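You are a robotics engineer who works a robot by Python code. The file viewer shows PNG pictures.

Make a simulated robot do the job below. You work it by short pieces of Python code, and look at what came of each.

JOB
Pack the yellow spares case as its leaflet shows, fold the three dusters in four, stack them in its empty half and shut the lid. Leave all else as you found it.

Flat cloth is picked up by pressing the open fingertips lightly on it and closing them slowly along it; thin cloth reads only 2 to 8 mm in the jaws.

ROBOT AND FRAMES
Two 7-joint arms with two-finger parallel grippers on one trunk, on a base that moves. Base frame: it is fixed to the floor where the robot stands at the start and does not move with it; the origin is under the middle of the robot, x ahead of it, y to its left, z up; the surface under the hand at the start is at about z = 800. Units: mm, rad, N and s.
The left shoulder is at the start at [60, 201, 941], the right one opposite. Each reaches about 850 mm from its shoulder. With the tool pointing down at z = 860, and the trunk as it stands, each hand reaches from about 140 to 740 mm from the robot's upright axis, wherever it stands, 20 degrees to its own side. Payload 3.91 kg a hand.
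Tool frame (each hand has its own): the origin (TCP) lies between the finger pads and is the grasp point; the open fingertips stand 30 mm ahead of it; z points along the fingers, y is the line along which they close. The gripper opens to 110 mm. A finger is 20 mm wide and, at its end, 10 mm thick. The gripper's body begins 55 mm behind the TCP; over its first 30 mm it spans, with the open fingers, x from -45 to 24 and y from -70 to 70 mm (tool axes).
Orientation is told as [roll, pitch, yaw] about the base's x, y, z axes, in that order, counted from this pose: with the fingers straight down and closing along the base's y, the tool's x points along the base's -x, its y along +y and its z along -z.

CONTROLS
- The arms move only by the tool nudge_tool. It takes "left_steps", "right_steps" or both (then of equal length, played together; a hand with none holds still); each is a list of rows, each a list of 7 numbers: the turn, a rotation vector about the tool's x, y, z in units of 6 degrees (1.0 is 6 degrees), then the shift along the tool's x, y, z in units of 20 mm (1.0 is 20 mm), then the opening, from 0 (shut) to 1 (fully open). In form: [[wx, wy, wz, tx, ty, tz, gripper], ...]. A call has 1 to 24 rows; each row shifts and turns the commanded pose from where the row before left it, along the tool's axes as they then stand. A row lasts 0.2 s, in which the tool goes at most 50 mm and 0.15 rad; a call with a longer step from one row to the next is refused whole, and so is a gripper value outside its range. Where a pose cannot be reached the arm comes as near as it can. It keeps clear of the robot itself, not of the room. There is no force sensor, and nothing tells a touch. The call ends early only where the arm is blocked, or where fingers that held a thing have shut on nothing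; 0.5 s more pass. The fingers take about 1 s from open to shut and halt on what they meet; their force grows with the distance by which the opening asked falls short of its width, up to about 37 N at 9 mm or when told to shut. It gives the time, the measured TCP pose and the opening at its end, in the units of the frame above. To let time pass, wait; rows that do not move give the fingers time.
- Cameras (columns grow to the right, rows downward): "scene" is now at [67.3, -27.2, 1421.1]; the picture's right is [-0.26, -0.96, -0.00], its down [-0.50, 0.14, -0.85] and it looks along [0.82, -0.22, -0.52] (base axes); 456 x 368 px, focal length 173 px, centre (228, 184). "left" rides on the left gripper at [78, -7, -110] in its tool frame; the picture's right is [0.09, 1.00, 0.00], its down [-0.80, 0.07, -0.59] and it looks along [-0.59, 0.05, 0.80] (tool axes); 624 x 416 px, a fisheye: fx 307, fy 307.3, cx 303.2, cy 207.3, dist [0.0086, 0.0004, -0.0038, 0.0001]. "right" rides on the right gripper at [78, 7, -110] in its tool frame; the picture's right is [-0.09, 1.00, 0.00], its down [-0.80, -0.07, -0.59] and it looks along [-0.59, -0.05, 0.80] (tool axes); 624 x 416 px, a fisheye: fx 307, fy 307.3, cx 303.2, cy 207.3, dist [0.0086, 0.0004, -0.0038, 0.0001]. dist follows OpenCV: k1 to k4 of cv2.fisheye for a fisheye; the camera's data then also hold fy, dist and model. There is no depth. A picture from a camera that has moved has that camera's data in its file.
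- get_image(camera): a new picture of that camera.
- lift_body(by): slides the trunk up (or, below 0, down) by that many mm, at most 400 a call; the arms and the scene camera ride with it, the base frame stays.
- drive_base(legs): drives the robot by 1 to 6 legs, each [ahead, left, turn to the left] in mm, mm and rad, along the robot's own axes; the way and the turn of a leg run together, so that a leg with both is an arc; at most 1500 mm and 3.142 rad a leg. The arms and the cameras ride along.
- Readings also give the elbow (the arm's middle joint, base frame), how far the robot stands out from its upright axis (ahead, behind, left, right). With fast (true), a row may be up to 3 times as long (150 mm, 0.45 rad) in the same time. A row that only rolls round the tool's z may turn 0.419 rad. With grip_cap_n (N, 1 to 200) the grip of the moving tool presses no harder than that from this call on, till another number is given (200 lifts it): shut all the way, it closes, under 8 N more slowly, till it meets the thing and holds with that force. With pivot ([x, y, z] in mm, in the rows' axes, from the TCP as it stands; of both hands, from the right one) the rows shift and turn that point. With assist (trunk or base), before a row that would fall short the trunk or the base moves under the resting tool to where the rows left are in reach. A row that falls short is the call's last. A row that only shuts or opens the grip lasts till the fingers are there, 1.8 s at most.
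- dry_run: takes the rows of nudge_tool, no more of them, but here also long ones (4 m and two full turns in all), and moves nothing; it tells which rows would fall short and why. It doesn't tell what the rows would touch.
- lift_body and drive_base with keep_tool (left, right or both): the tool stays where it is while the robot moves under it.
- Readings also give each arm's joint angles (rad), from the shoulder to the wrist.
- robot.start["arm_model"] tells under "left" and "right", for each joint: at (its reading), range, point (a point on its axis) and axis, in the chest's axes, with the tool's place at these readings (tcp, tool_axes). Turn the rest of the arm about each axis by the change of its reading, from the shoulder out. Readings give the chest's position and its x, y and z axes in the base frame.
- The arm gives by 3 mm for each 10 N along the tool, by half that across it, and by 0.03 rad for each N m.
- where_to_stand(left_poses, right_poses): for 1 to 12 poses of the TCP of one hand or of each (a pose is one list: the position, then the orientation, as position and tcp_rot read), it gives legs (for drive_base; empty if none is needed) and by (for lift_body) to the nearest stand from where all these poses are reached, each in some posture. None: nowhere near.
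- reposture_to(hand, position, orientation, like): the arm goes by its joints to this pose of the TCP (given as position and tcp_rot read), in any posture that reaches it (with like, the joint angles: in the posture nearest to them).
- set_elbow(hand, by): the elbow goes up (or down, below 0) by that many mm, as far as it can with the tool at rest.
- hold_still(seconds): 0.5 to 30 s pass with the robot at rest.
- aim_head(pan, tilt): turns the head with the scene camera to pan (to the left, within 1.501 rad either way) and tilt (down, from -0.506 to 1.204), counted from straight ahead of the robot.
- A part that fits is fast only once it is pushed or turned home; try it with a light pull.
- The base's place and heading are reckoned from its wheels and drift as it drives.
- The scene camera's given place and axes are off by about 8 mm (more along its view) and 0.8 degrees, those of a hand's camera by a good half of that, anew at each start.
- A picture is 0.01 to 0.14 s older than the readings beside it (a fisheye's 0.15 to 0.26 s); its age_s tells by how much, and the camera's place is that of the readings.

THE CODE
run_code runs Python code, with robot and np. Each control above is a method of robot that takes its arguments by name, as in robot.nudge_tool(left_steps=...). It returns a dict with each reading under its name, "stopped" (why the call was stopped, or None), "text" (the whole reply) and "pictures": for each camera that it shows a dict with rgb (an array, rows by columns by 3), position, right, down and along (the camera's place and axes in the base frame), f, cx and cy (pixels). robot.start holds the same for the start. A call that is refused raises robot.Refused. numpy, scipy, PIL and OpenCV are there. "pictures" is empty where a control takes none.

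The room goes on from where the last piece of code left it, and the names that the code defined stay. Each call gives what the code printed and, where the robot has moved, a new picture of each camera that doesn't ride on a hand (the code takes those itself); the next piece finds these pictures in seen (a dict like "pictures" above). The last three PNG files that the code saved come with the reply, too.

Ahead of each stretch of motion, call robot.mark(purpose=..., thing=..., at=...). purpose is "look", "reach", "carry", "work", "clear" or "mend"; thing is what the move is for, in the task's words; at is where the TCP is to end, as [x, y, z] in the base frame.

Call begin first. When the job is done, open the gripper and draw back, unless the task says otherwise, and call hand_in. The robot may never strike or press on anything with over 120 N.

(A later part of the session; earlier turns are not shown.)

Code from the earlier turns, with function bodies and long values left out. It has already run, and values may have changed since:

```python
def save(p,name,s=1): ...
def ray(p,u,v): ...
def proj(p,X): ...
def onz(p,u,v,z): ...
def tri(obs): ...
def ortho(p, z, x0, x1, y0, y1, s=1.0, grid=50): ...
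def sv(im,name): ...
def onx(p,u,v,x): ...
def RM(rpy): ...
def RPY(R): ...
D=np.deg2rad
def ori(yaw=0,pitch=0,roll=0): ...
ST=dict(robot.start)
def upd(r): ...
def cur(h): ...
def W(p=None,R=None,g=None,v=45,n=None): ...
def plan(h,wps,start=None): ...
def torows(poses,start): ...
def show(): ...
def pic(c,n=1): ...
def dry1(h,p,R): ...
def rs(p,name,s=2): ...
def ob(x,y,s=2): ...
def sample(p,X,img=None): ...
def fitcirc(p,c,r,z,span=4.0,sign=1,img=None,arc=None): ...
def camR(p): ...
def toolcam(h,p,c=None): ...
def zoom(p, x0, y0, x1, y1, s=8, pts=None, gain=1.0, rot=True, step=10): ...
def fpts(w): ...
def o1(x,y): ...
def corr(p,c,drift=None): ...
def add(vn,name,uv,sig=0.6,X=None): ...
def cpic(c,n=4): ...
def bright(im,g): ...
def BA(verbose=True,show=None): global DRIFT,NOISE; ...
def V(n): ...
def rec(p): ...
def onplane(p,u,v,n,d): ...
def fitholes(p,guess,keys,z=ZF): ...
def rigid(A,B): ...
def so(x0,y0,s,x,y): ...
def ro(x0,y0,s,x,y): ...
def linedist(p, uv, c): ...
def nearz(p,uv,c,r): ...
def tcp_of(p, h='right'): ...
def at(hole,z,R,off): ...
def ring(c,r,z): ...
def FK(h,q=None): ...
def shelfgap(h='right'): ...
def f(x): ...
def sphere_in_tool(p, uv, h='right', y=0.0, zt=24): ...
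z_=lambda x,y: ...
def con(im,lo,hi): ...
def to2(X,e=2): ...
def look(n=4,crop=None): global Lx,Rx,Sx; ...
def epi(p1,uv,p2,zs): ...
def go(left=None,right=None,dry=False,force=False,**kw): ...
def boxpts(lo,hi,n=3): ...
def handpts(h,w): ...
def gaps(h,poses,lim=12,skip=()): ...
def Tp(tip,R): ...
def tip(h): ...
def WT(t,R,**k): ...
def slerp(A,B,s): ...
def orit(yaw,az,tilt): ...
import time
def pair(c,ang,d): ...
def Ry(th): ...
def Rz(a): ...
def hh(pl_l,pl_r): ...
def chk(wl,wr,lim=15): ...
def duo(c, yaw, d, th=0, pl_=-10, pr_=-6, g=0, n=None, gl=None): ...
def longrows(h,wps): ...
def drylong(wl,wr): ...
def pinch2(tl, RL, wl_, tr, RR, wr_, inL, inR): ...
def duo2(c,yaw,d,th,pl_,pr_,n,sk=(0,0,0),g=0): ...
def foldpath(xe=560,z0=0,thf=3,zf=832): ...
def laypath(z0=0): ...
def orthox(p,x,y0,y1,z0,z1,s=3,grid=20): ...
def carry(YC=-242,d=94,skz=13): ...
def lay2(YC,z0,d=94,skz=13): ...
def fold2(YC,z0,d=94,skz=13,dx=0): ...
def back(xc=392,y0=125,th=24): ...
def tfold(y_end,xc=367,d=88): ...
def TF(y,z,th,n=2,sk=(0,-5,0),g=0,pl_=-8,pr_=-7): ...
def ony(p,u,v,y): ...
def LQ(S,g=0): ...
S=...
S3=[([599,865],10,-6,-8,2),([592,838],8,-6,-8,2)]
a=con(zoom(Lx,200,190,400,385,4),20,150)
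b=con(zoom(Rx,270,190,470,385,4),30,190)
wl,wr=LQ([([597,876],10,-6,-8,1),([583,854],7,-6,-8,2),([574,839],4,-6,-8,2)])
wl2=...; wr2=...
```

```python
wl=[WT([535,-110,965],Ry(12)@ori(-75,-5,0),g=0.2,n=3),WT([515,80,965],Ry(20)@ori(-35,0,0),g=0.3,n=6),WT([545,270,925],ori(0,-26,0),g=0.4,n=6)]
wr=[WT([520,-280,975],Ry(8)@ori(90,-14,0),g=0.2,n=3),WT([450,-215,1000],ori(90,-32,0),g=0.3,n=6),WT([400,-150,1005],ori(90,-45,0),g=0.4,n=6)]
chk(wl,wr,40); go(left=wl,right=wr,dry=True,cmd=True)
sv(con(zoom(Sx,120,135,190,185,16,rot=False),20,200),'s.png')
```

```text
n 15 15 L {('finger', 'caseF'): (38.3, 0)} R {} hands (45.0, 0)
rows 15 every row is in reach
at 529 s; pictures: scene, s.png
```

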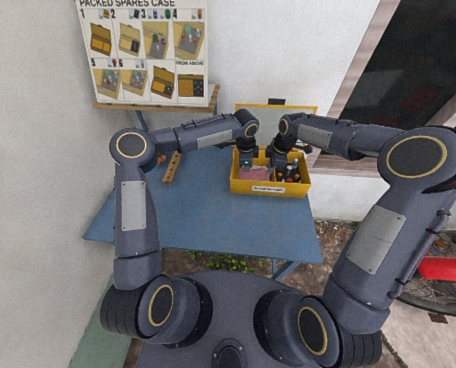

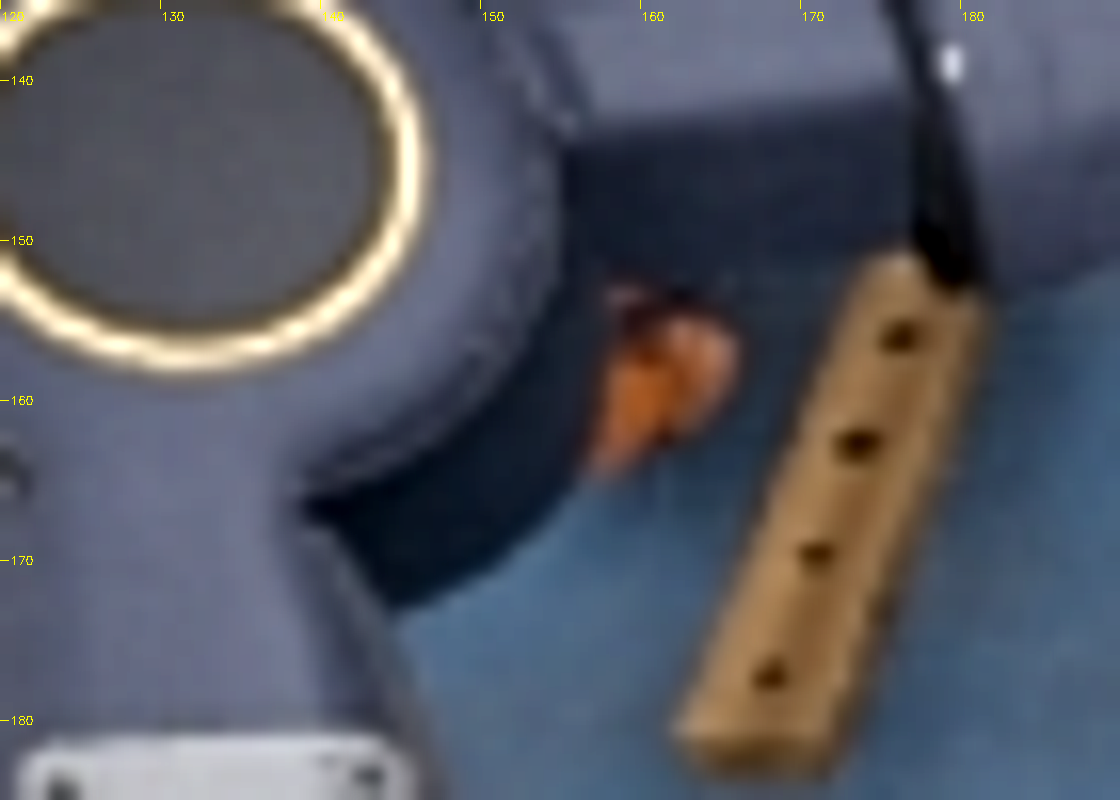

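```python
robot.mark(purpose='reach',thing='orange duster',at=[532,270,952])
go(left=wl[:2],right=wr[:2],cmd=True,quiet=True)
print(ST['left_elbow'])
if ST['left_elbow'][1]<260:
    go(left=wl[2:],right=wr[2:],cmd=True)
look(6)
rs(Lx,'l.png'); sv(con(zoom(Sx,120,135,190,185,16,rot=False),20,200),'s.png')
print(tip('left'),tip('right'))
```

```text
[162.0, 212.0, 1271.0]
rows 6
left [530.8 270.7 951.7] [  0.  -26.1  -0.2] w 42.2 elbow [143.0, 262.0, 1235.0] q [1.084, 0.525, 0.885, 1.532, -0.764, 0.794, -0.04]
right [ 398.  -170.3 1026. ] [ -0.1 -44.8  90.2] w 42.6 elbow [182.0, -500.0, 1303.0] q [0.091, 0.377, 0.527, 1.895, 0.309, 0.777, -1.396]
t 533.6 base [2.1, -180.1, -0.0] chest [1.9, -178.5, 1011.4]
[544.  270.6 924.8] [ 398.  -149.2 1004.7]
at 534 s; pictures: scene, l.png, s.png
```

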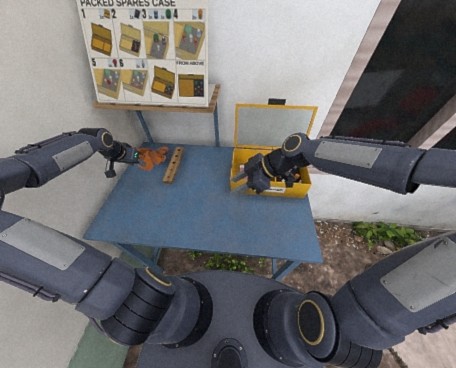

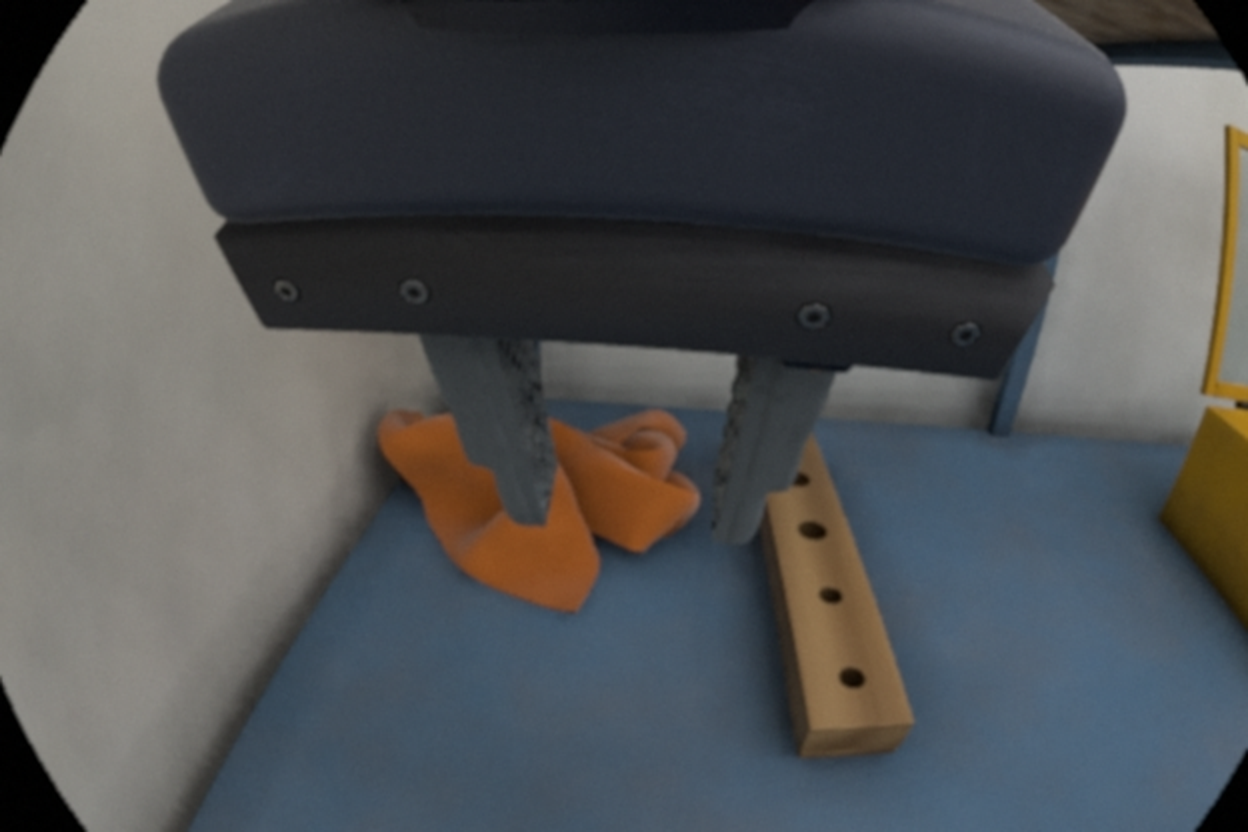

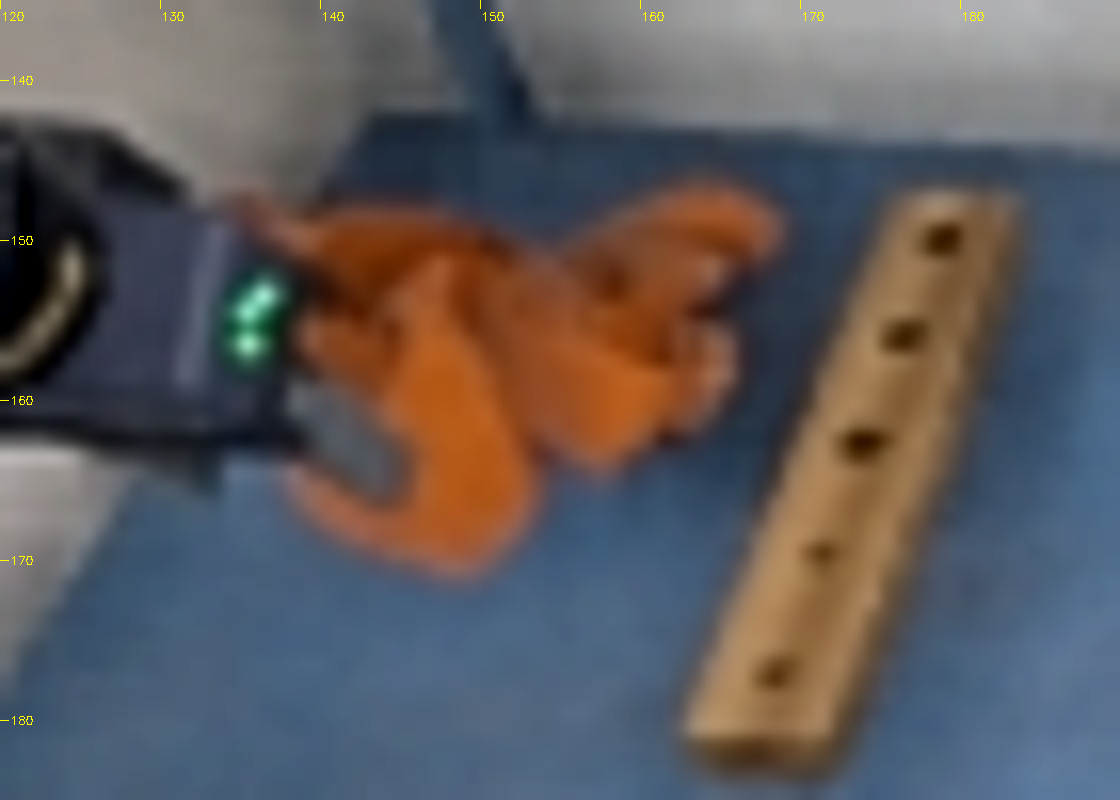

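```python
look(8)
sv(con(zoom(Lx,180,190,365,320,7,gain=1.0),10,150),'z.png')
uv=proj(Rx,[700,320,810]); print(uv)
x,y=int(623.5-uv[0]),int(415.5-uv[1]); print(x,y)
sv(con(zoom(Rx,max(0,x-60),max(0,y-50),min(624,x+60),min(416,y+50),10),20,200),'r.png')
sv(ortho(Lx,803,580,830,200,440,4,20),'o.png')
```

```text
[176.1 153.8]
447 261
at 534 s; pictures: z.png, r.png, o.png
```

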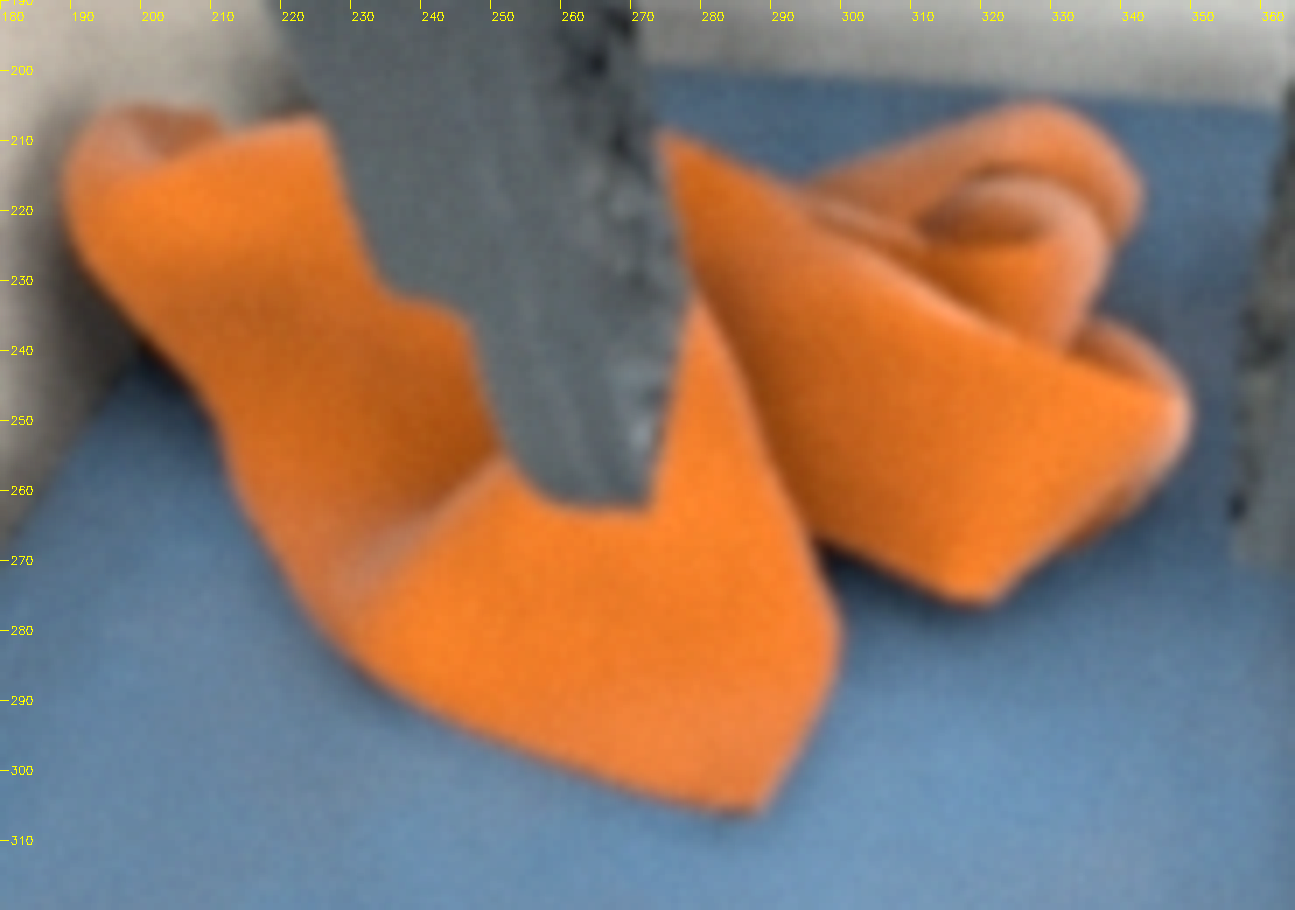

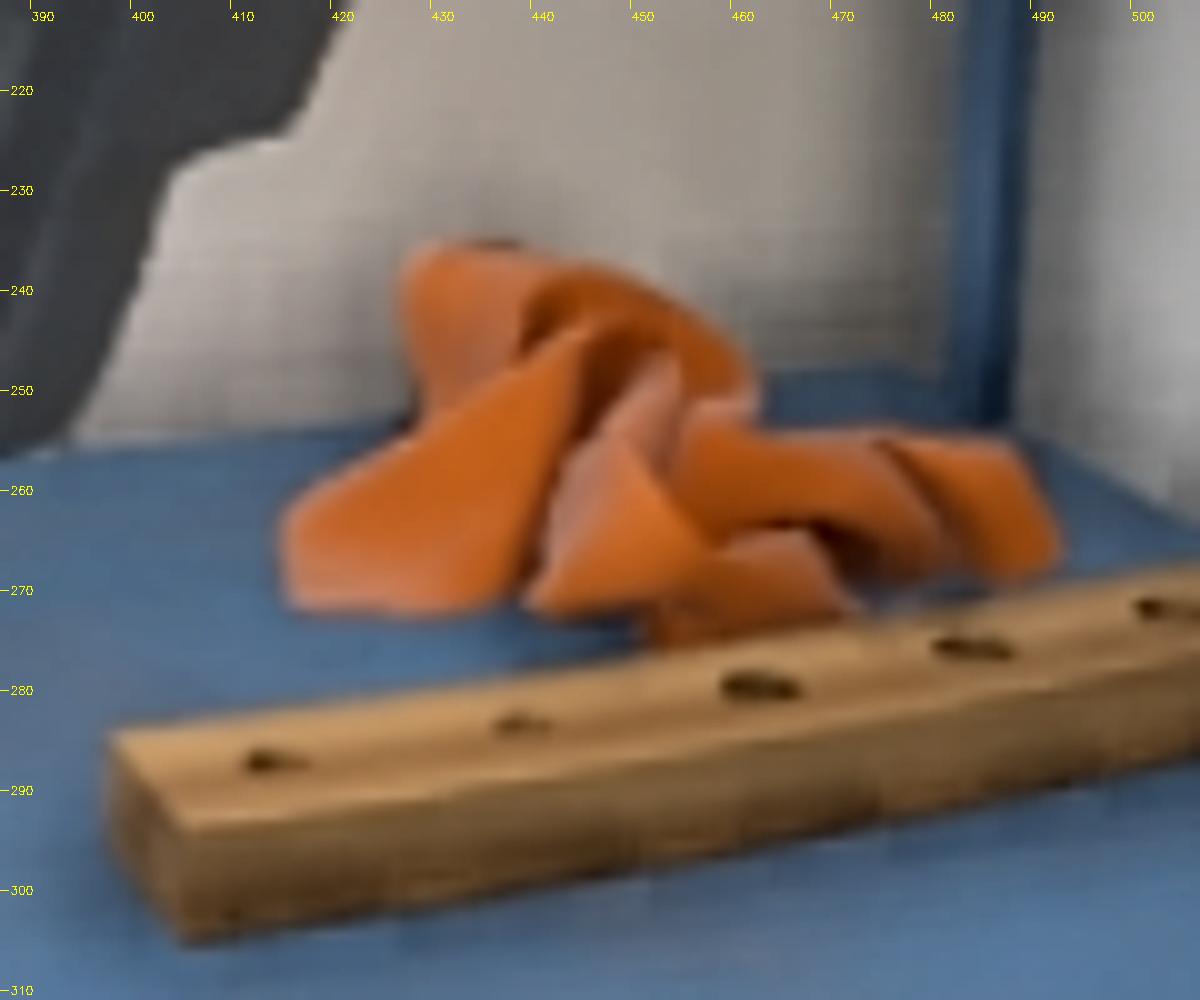

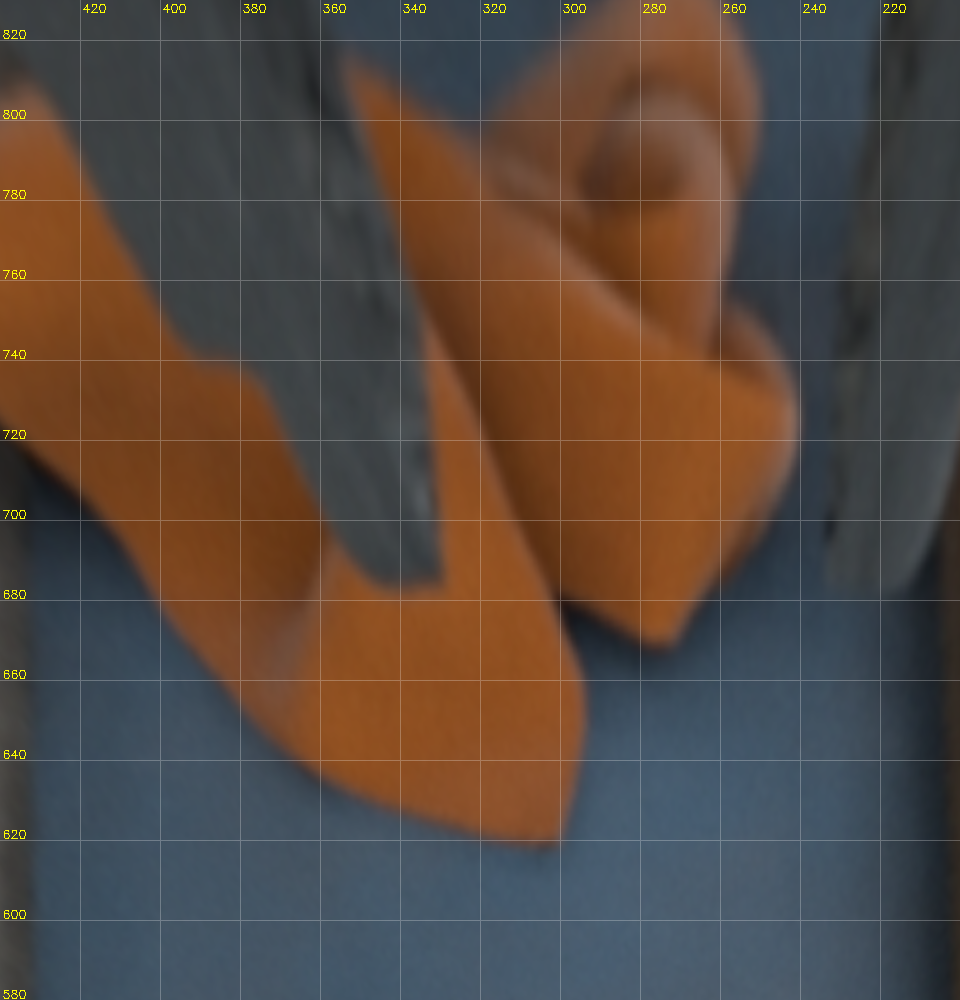

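```python
print(tri([(Lx,*o1(288.5,306)),(Rx,*o1(415.7,272))]),onz(Lx,*o1(288.5,306),801))
print('e2',tri([(Lx,*o1(300,281)),(Rx,*o1(436,272))]))
Ro=orit(-28,-17.5,15)
print(Ro.round(2))
u=np.array([np.cos(D(62)),np.sin(D(62)),0]); v=np.array([u[1],-u[0],0])
c0=np.array([618,301,0.]); t0=c0+9*v+14*u+[0,0,801.5]; print(t0)
wl=[WT([605,298,860],orit(-18,-12,19),g=34/110,n=3),WT(t0+[-3,0,25],Ro,g=32/110,n=2),WT(t0,Ro,g=32/110,n=3)]
print(gaps('left',plan('left',wl),lim=60)); go(left=wl,dry=True,cmd=True)
```

```text
(array([614.5, 299.7, 804.6]), [2.4, 2.4]) [621.3 300.6 801. ]
e2 (array([660.4, 294.4, 799.6]), [0.9, 0.9])
[[-0.8  0.5  0.2]
 [ 0.5  0.9 -0.1]
 [-0.2  0.1 -1. ]]
[632.5 309.1 801.5]
{('body', 'wall'): (33.8, 4), ('wrist', 'shelf'): (37.8, 4), ('wrist', 'wall'): (52.6, 4), ('cam', 'wall'): (46.1, 4), ('wrist', 'brkL'): (46.5, 4), ('wrist', 'leaf0'): (52.2, 4)}
rows 8 every row is in reach
at 534 s; pictures: scene
```

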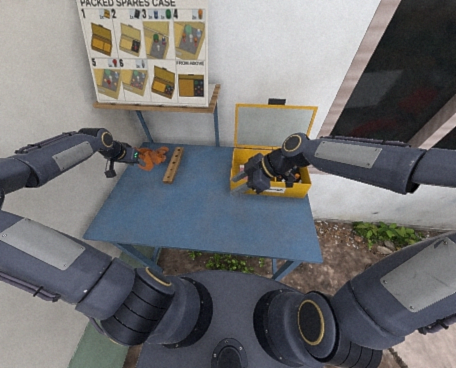

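```python
robot.mark(purpose='reach',thing='orange duster',at=[625,311,831])
go(left=wl[:2],cmd=True)
look(5)
print(shelfgap('left'),tip('left'))
rs(Lx,'l.png'); sv(ortho(Lx,801,595,685,270,360,10,10),'o.png')
```

```text
rows 5
left [621.1 312.4 855.6] [  3.  -14.8 -28.6] w 31.2 elbow [265.0, 275.0, 1107.0] q [0.798, 1.021, 0.808, 0.845, -0.885, 1.171, -0.7]
right [ 398.  -170.5 1026.1] [  0.  -44.8  90.2] w 42.6 elbow [181.0, -500.0, 1303.0] q [0.091, 0.375, 0.527, 1.897, 0.309, 0.777, -1.396]
t 535.2 base [2.1, -180.1, -0.0] chest [2.3, -178.6, 1011.4]
(array([ 568.7,  328.9, 1054.3]), 59, 56) [628.6 310.1 826.6]
at 535 s; pictures: scene, l.png, o.png
```

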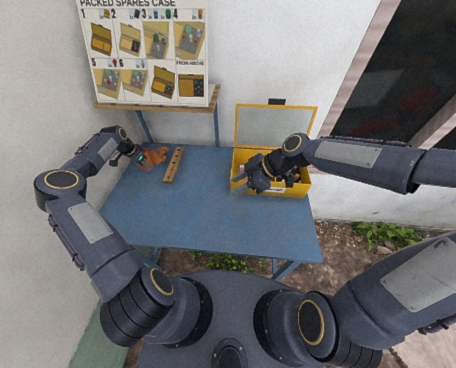

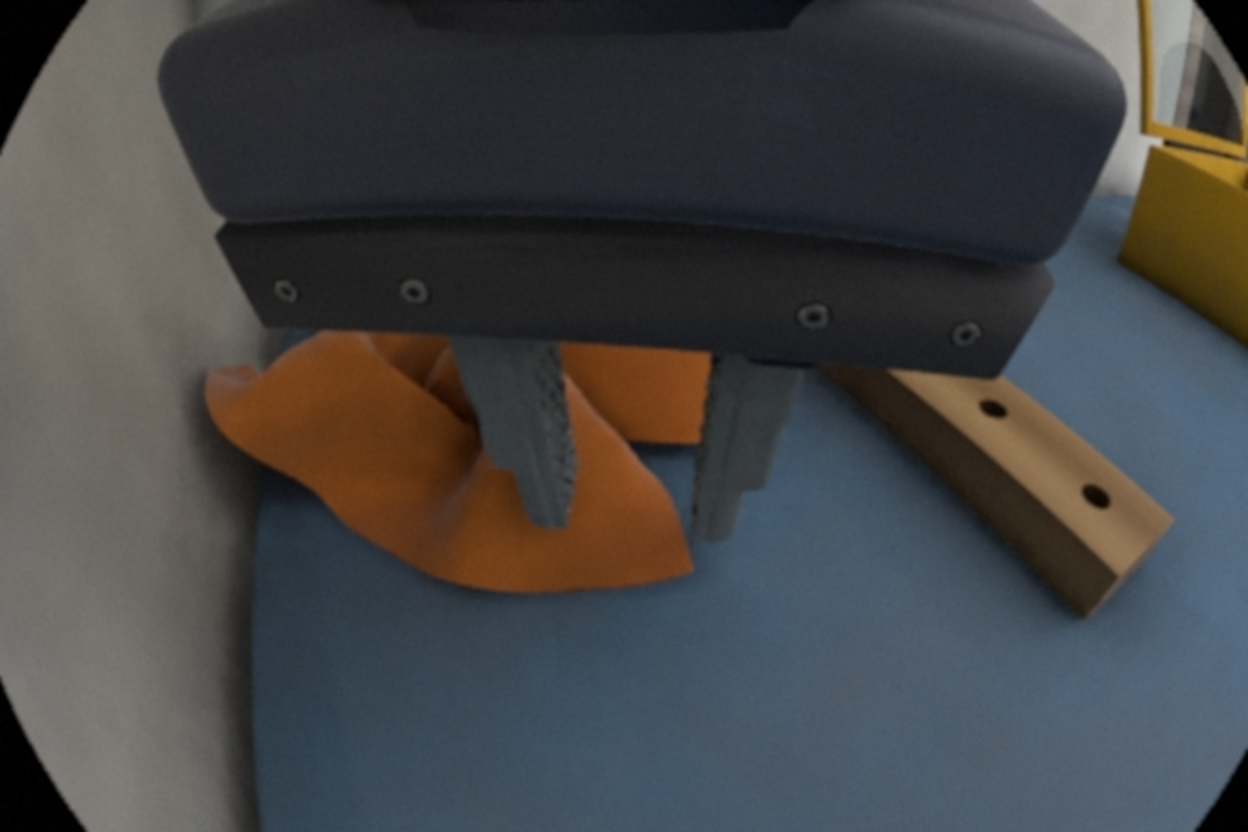

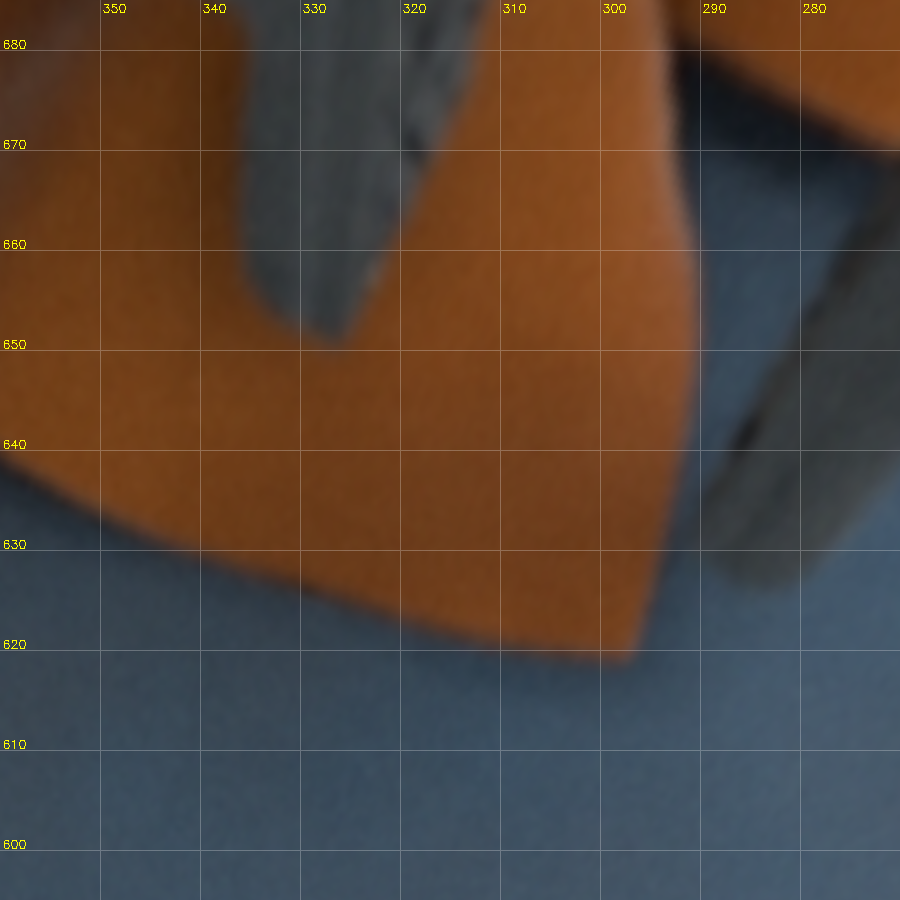

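```python
Ro=orit(-28,-17.5,11)
c0=np.array([618.5,297.5,0.]); t0=c0+12*v+13*u+[1,0,801.0]; print(t0)
L,_,el,_=pinch2(t0,Ro,32,t0,Ro,32,u,u)
L=[WT(t0+[0,0,12],Ro,g=32/110,n=2)]+L
print(gaps('left',plan('left',L),lim=40))
go(left=L,cmd=True)
look(4)
print(shelfgap('left'),tip('left'))
rs(Lx,'l.png')
```

```text
[636.2 303.3 801. ]
{('body', 'wall'): (31.3, 14), ('wrist', 'shelf'): (31.9, 1), ('wrist', 'brkL'): (31.0, 1)}
rows 15
left [636.1 316.9 833. ] [  2.5 -11.1 -28.3] w 2.3 elbow [295.0, 256.0, 1081.0] q [0.707, 1.122, 0.756, 0.654, -0.906, 1.25, -0.745]
right [ 398.2 -170.9 1026. ] [  0.  -44.8  90.2] w 42.6 elbow [182.0, -500.0, 1303.0] q [0.091, 0.375, 0.527, 1.895, 0.309, 0.777, -1.396]
t 538.3 base [2.1, -180.1, -0.0] chest [2.2, -178.9, 1011.4]
(array([ 595.8,  329.2, 1035.5]), 58, 56) [641.8 315.3 803.6]
at 538 s; pictures: scene, l.png
```

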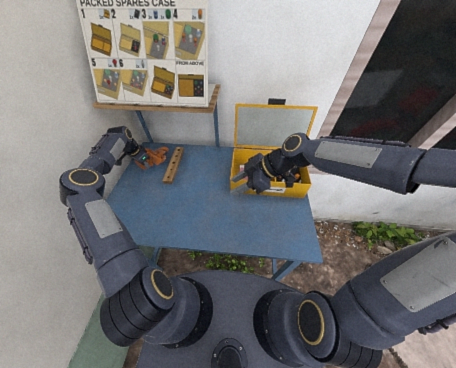

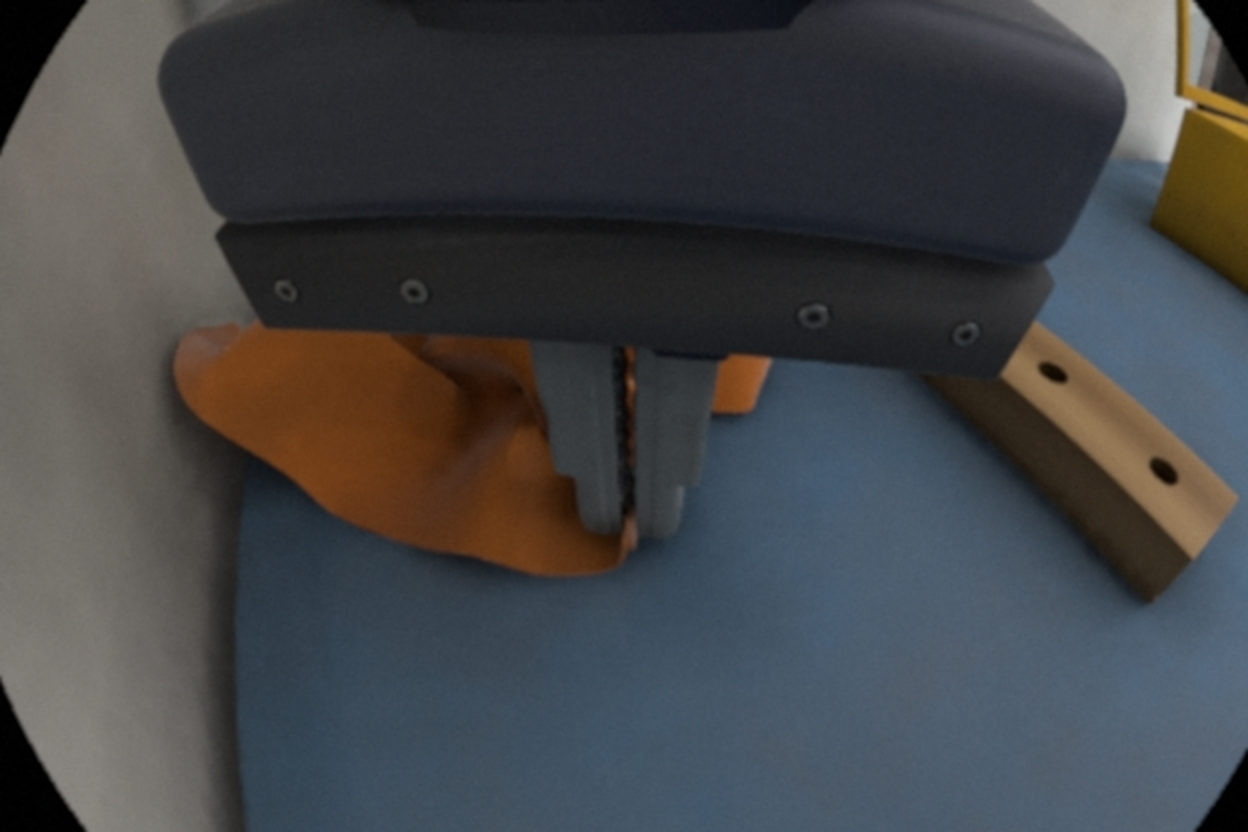

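```python
wl=[WT([625,312,835],orit(-28,-15,16),g=0,n=2),WT([540,305,910],orit(-35,-5,22),g=0,n=3),WT([450,285,1020],orit(-55,5,24),g=0,n=4),WT([420,220,1140],orit(-78,5,26),g=0,n=4),WT([420,115,1190],orit(-90,-10,27),g=0,n=5)]
print(gaps('left',plan('left',wl),lim=45)); go(left=wl,dry=True,cmd=True)
```

```text
{('cam', 'wall'): (43.7, 0), ('body', 'wall'): (31.7, 0), ('wrist', 'shelf'): (34.7, 0), ('wrist', 'brkL'): (38.7, 0)}
rows 18 every row is in reach
at 538 s; pictures: scene
```

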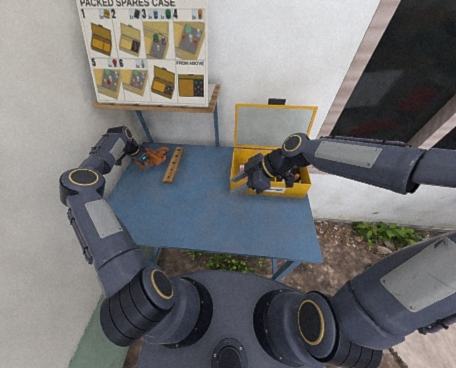

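```python
robot.mark(purpose='carry',thing='orange duster',at=[407,117,1217])
go(left=wl,cmd=True)
time.sleep(3)
look(4)
rs(Lx,'l.png'); rs(Rx,'r.png'); sv(zoom(Sx,90,90,250,240,7,rot=False),'s.png')
print(tip('left'),tip('right'))
```

```text
rows 18
left [ 404.6  116.8 1215.8] [ 26.9  -4.3 -91.1] w 2.3 elbow [40.0, 230.0, 1277.0] q [1.785, 0.321, 2.279, 1.513, -0.675, 1.503, -1.237]
right [ 398.6 -170.2 1025.9] [  0.  -44.8  90.2] w 42.6 elbow [183.0, -500.0, 1303.0] q [0.089, 0.38, 0.525, 1.894, 0.307, 0.775, -1.395]
t 542.4 base [2.1, -180.1, -0.0] chest [1.6, -178.9, 1011.7]
[ 418.1  114.5 1189.1] [ 398.5 -149.1 1004.6]
at 546 s; pictures: scene, l.png, r.png, s.png
```

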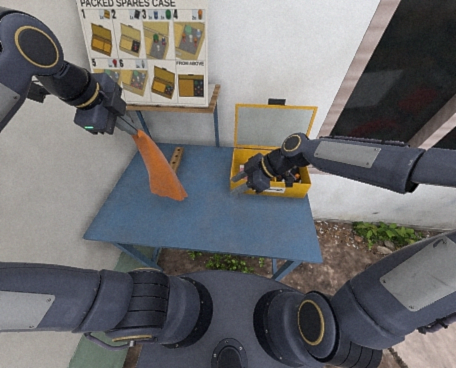

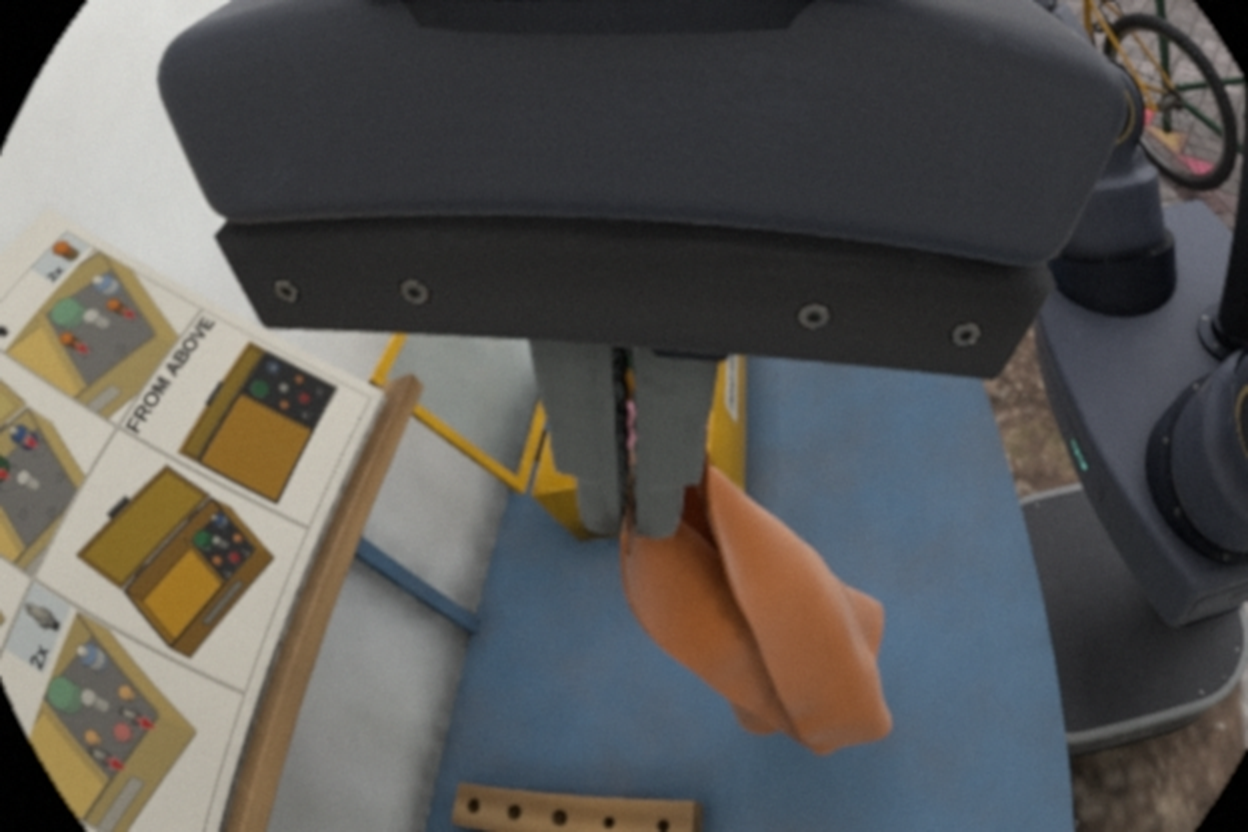

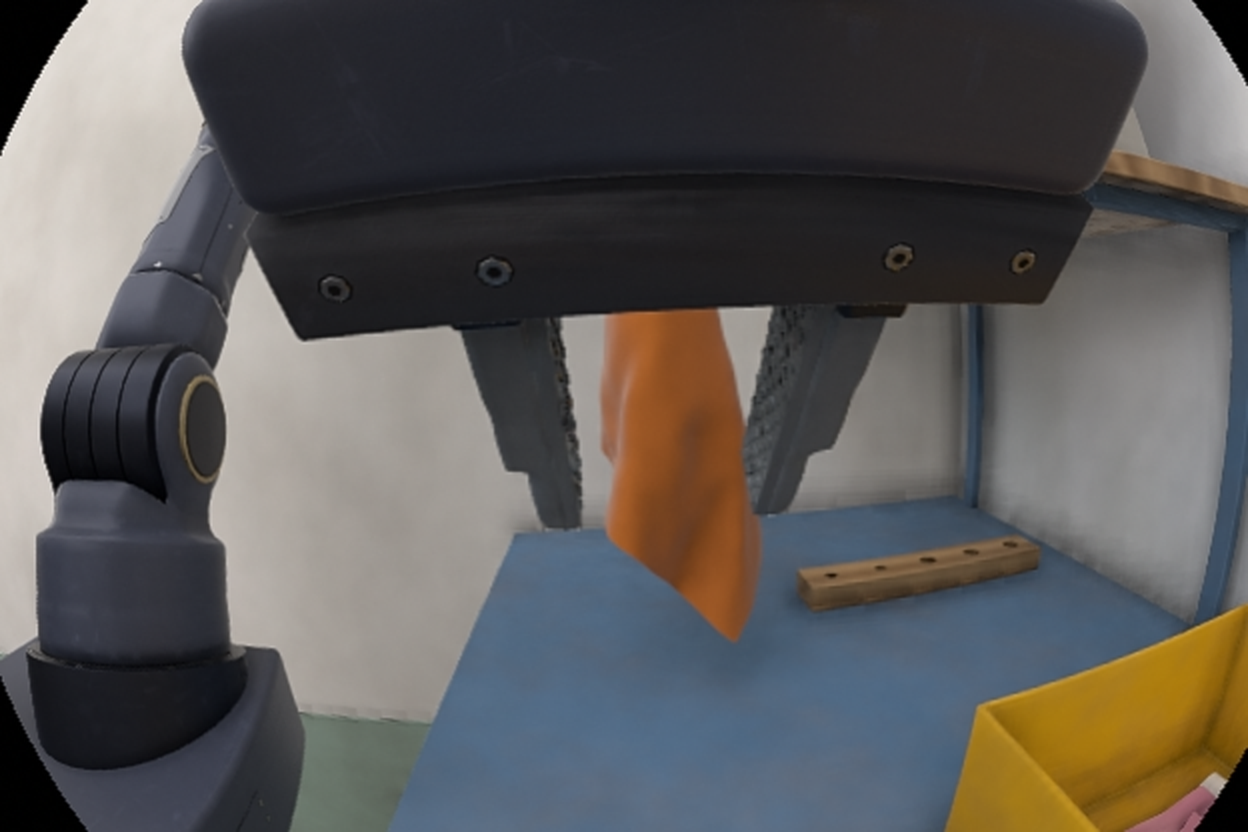

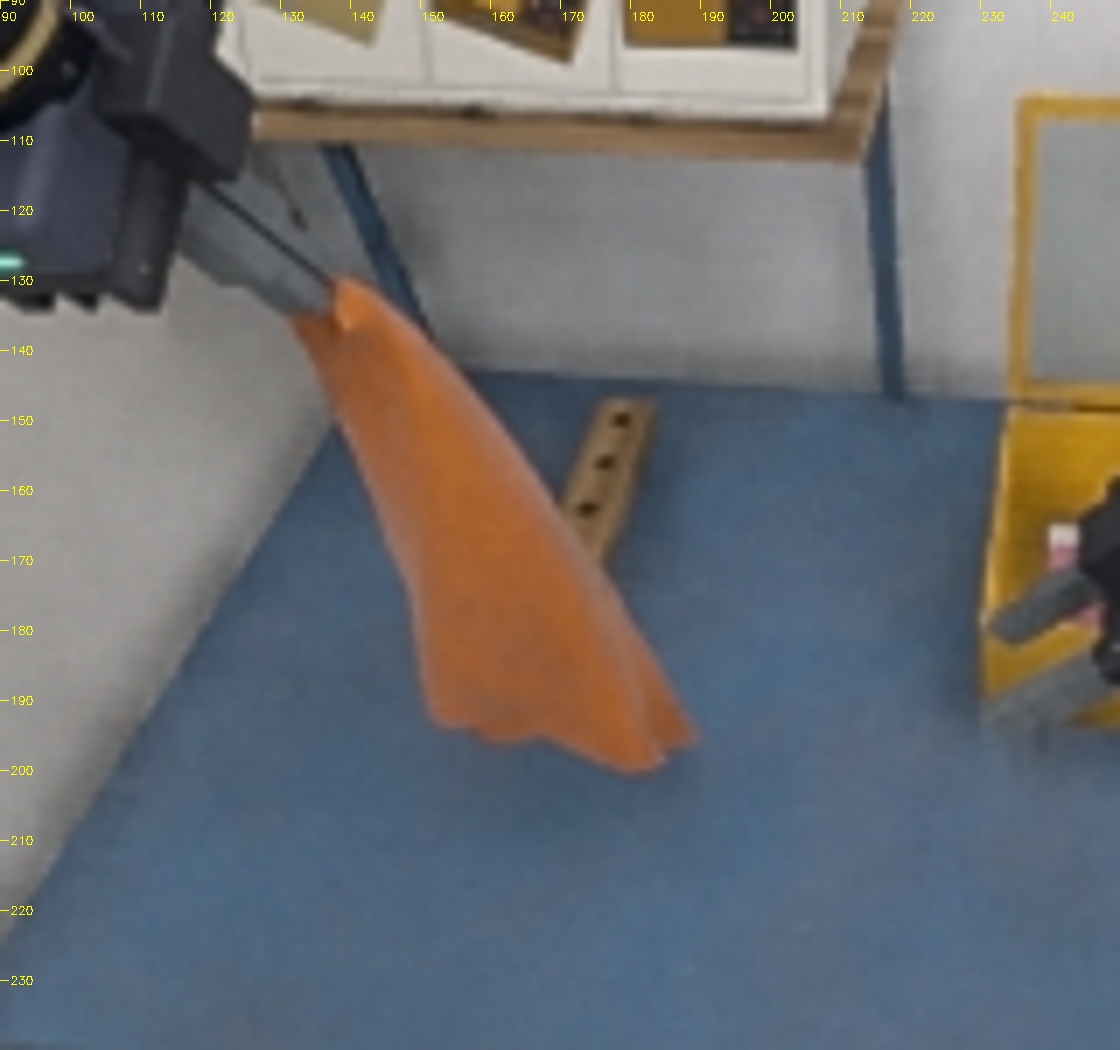

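```python
upd(robot.hold_still(seconds=4))
def snap(n=2):
    global Sx,Lx,Rx
    Sx=cpic('scene',n); Lx=cpic('left',n); Rx=cpic('right',n)
snap(3)
a=con(zoom(Lx,290,210,470,400,5),20,200); b=con(zoom(Rx,270,145,420,335,5),20,200)
sv(np.hstack([a,b]),'z.png'); sv(con(zoom(Sx,120,120,200,210,11,rot=False),20,200),'s.png')
```

```text
at 552 s; pictures: scene, z.png, s.png
```

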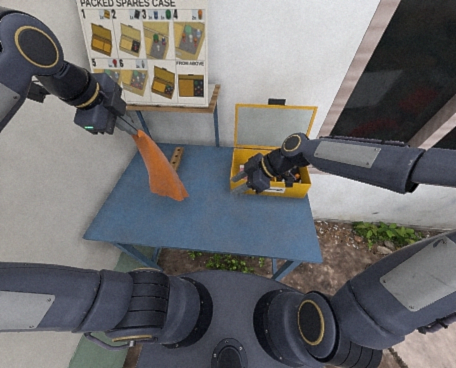

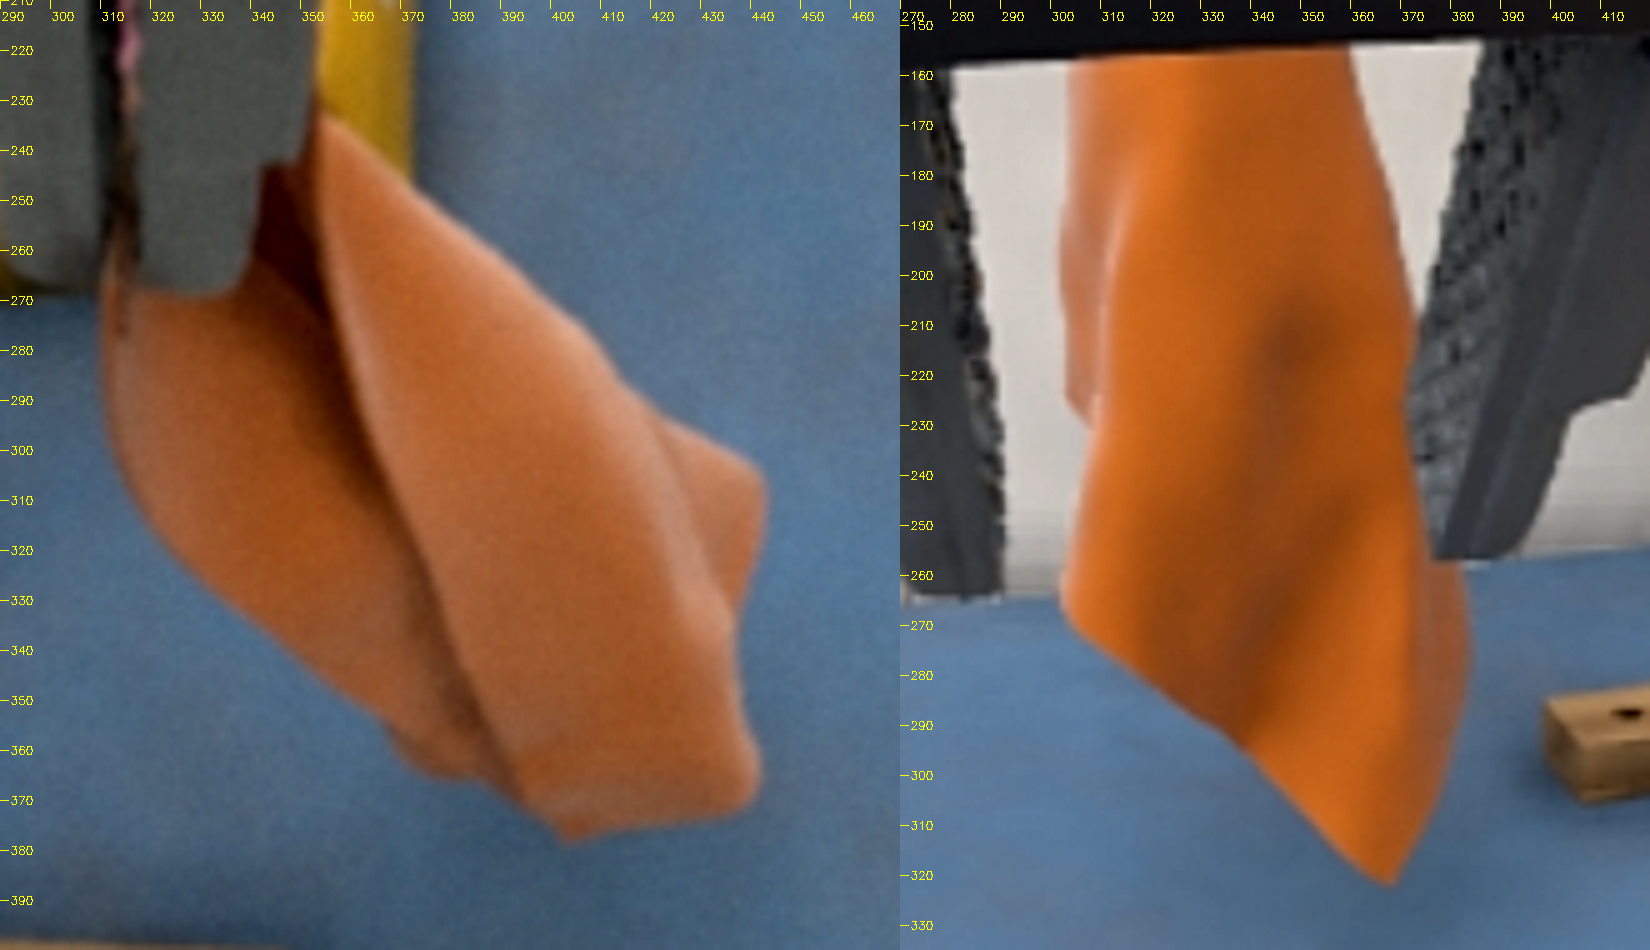

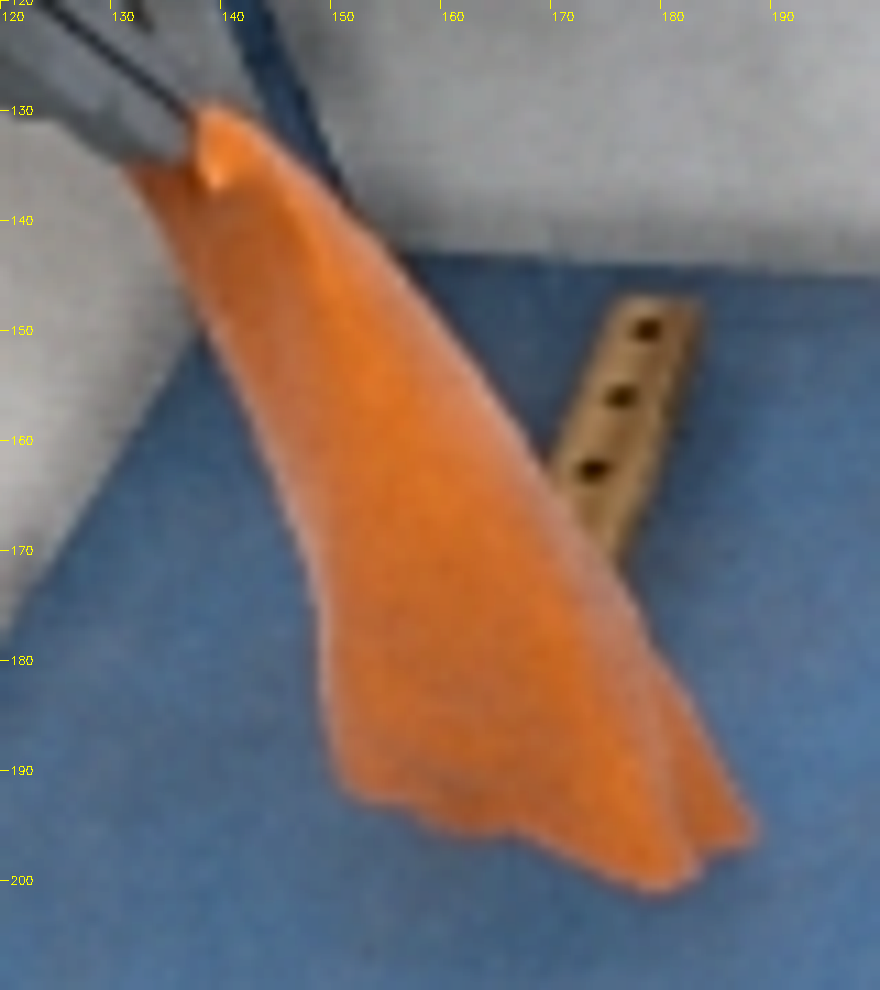

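```python
print([ (np.round(r_,2)) for r_ in robot.start['arm_model']['left']['range']])
print('R diag',tri([(Rx,*o1(368,322)),(Sx,189-.5,196-.5)]))
print('bulge -y',tri([(Rx,*o1(303,268)),(Sx,180-.5,201-.5),(Lx,*o1(443,308))]))
print('bulge +y',tri([(Rx,*o1(304,225)),(Sx,151-.5,191-.5),(Lx,*o1(441,368))]))
def onz_(p,uv,z): return onz(p,*o1(*uv),z)
for z in (915,930,945): print(z,'P',onz_(Lx,(404,378),z),'Q',onz_(Lx,(372,364),z),'e',onz_(Lx,(383,365),z))
sv(con(zoom(Lx,345,320,455,395,11),20,190),'z.png')
```

```text
[array([-2.2,  2.2]), array([-1.5,  2.1]), array([-2.6,  2.6]), array([0. , 2.6]), array([-2.9,  2.9]), array([-2.,  2.]), array([-3.,  3.])]
R diag (array([454.1,  41.6, 845.6]), [0.2, 0.2])
bulge -y (array([377.2,  45.2, 923.9]), [1.7, 3.1, 2.6])
bulge +y (array([381.5, 136.6, 962.8]), [3.6, 4.6, 2.2])
915 P [431.5 134.3 915. ] Q [474.7 112.9 915. ] e [459.6 115.1 915. ]
930 P [428.3 136.9 930. ] Q [469.9 116.3 930. ] e [455.4 118.4 930. ]
945 P [425.2 139.5 945. ] Q [465.1 119.8 945. ] e [451.1 121.8 945. ]
at 552 s; pictures: z.png
```

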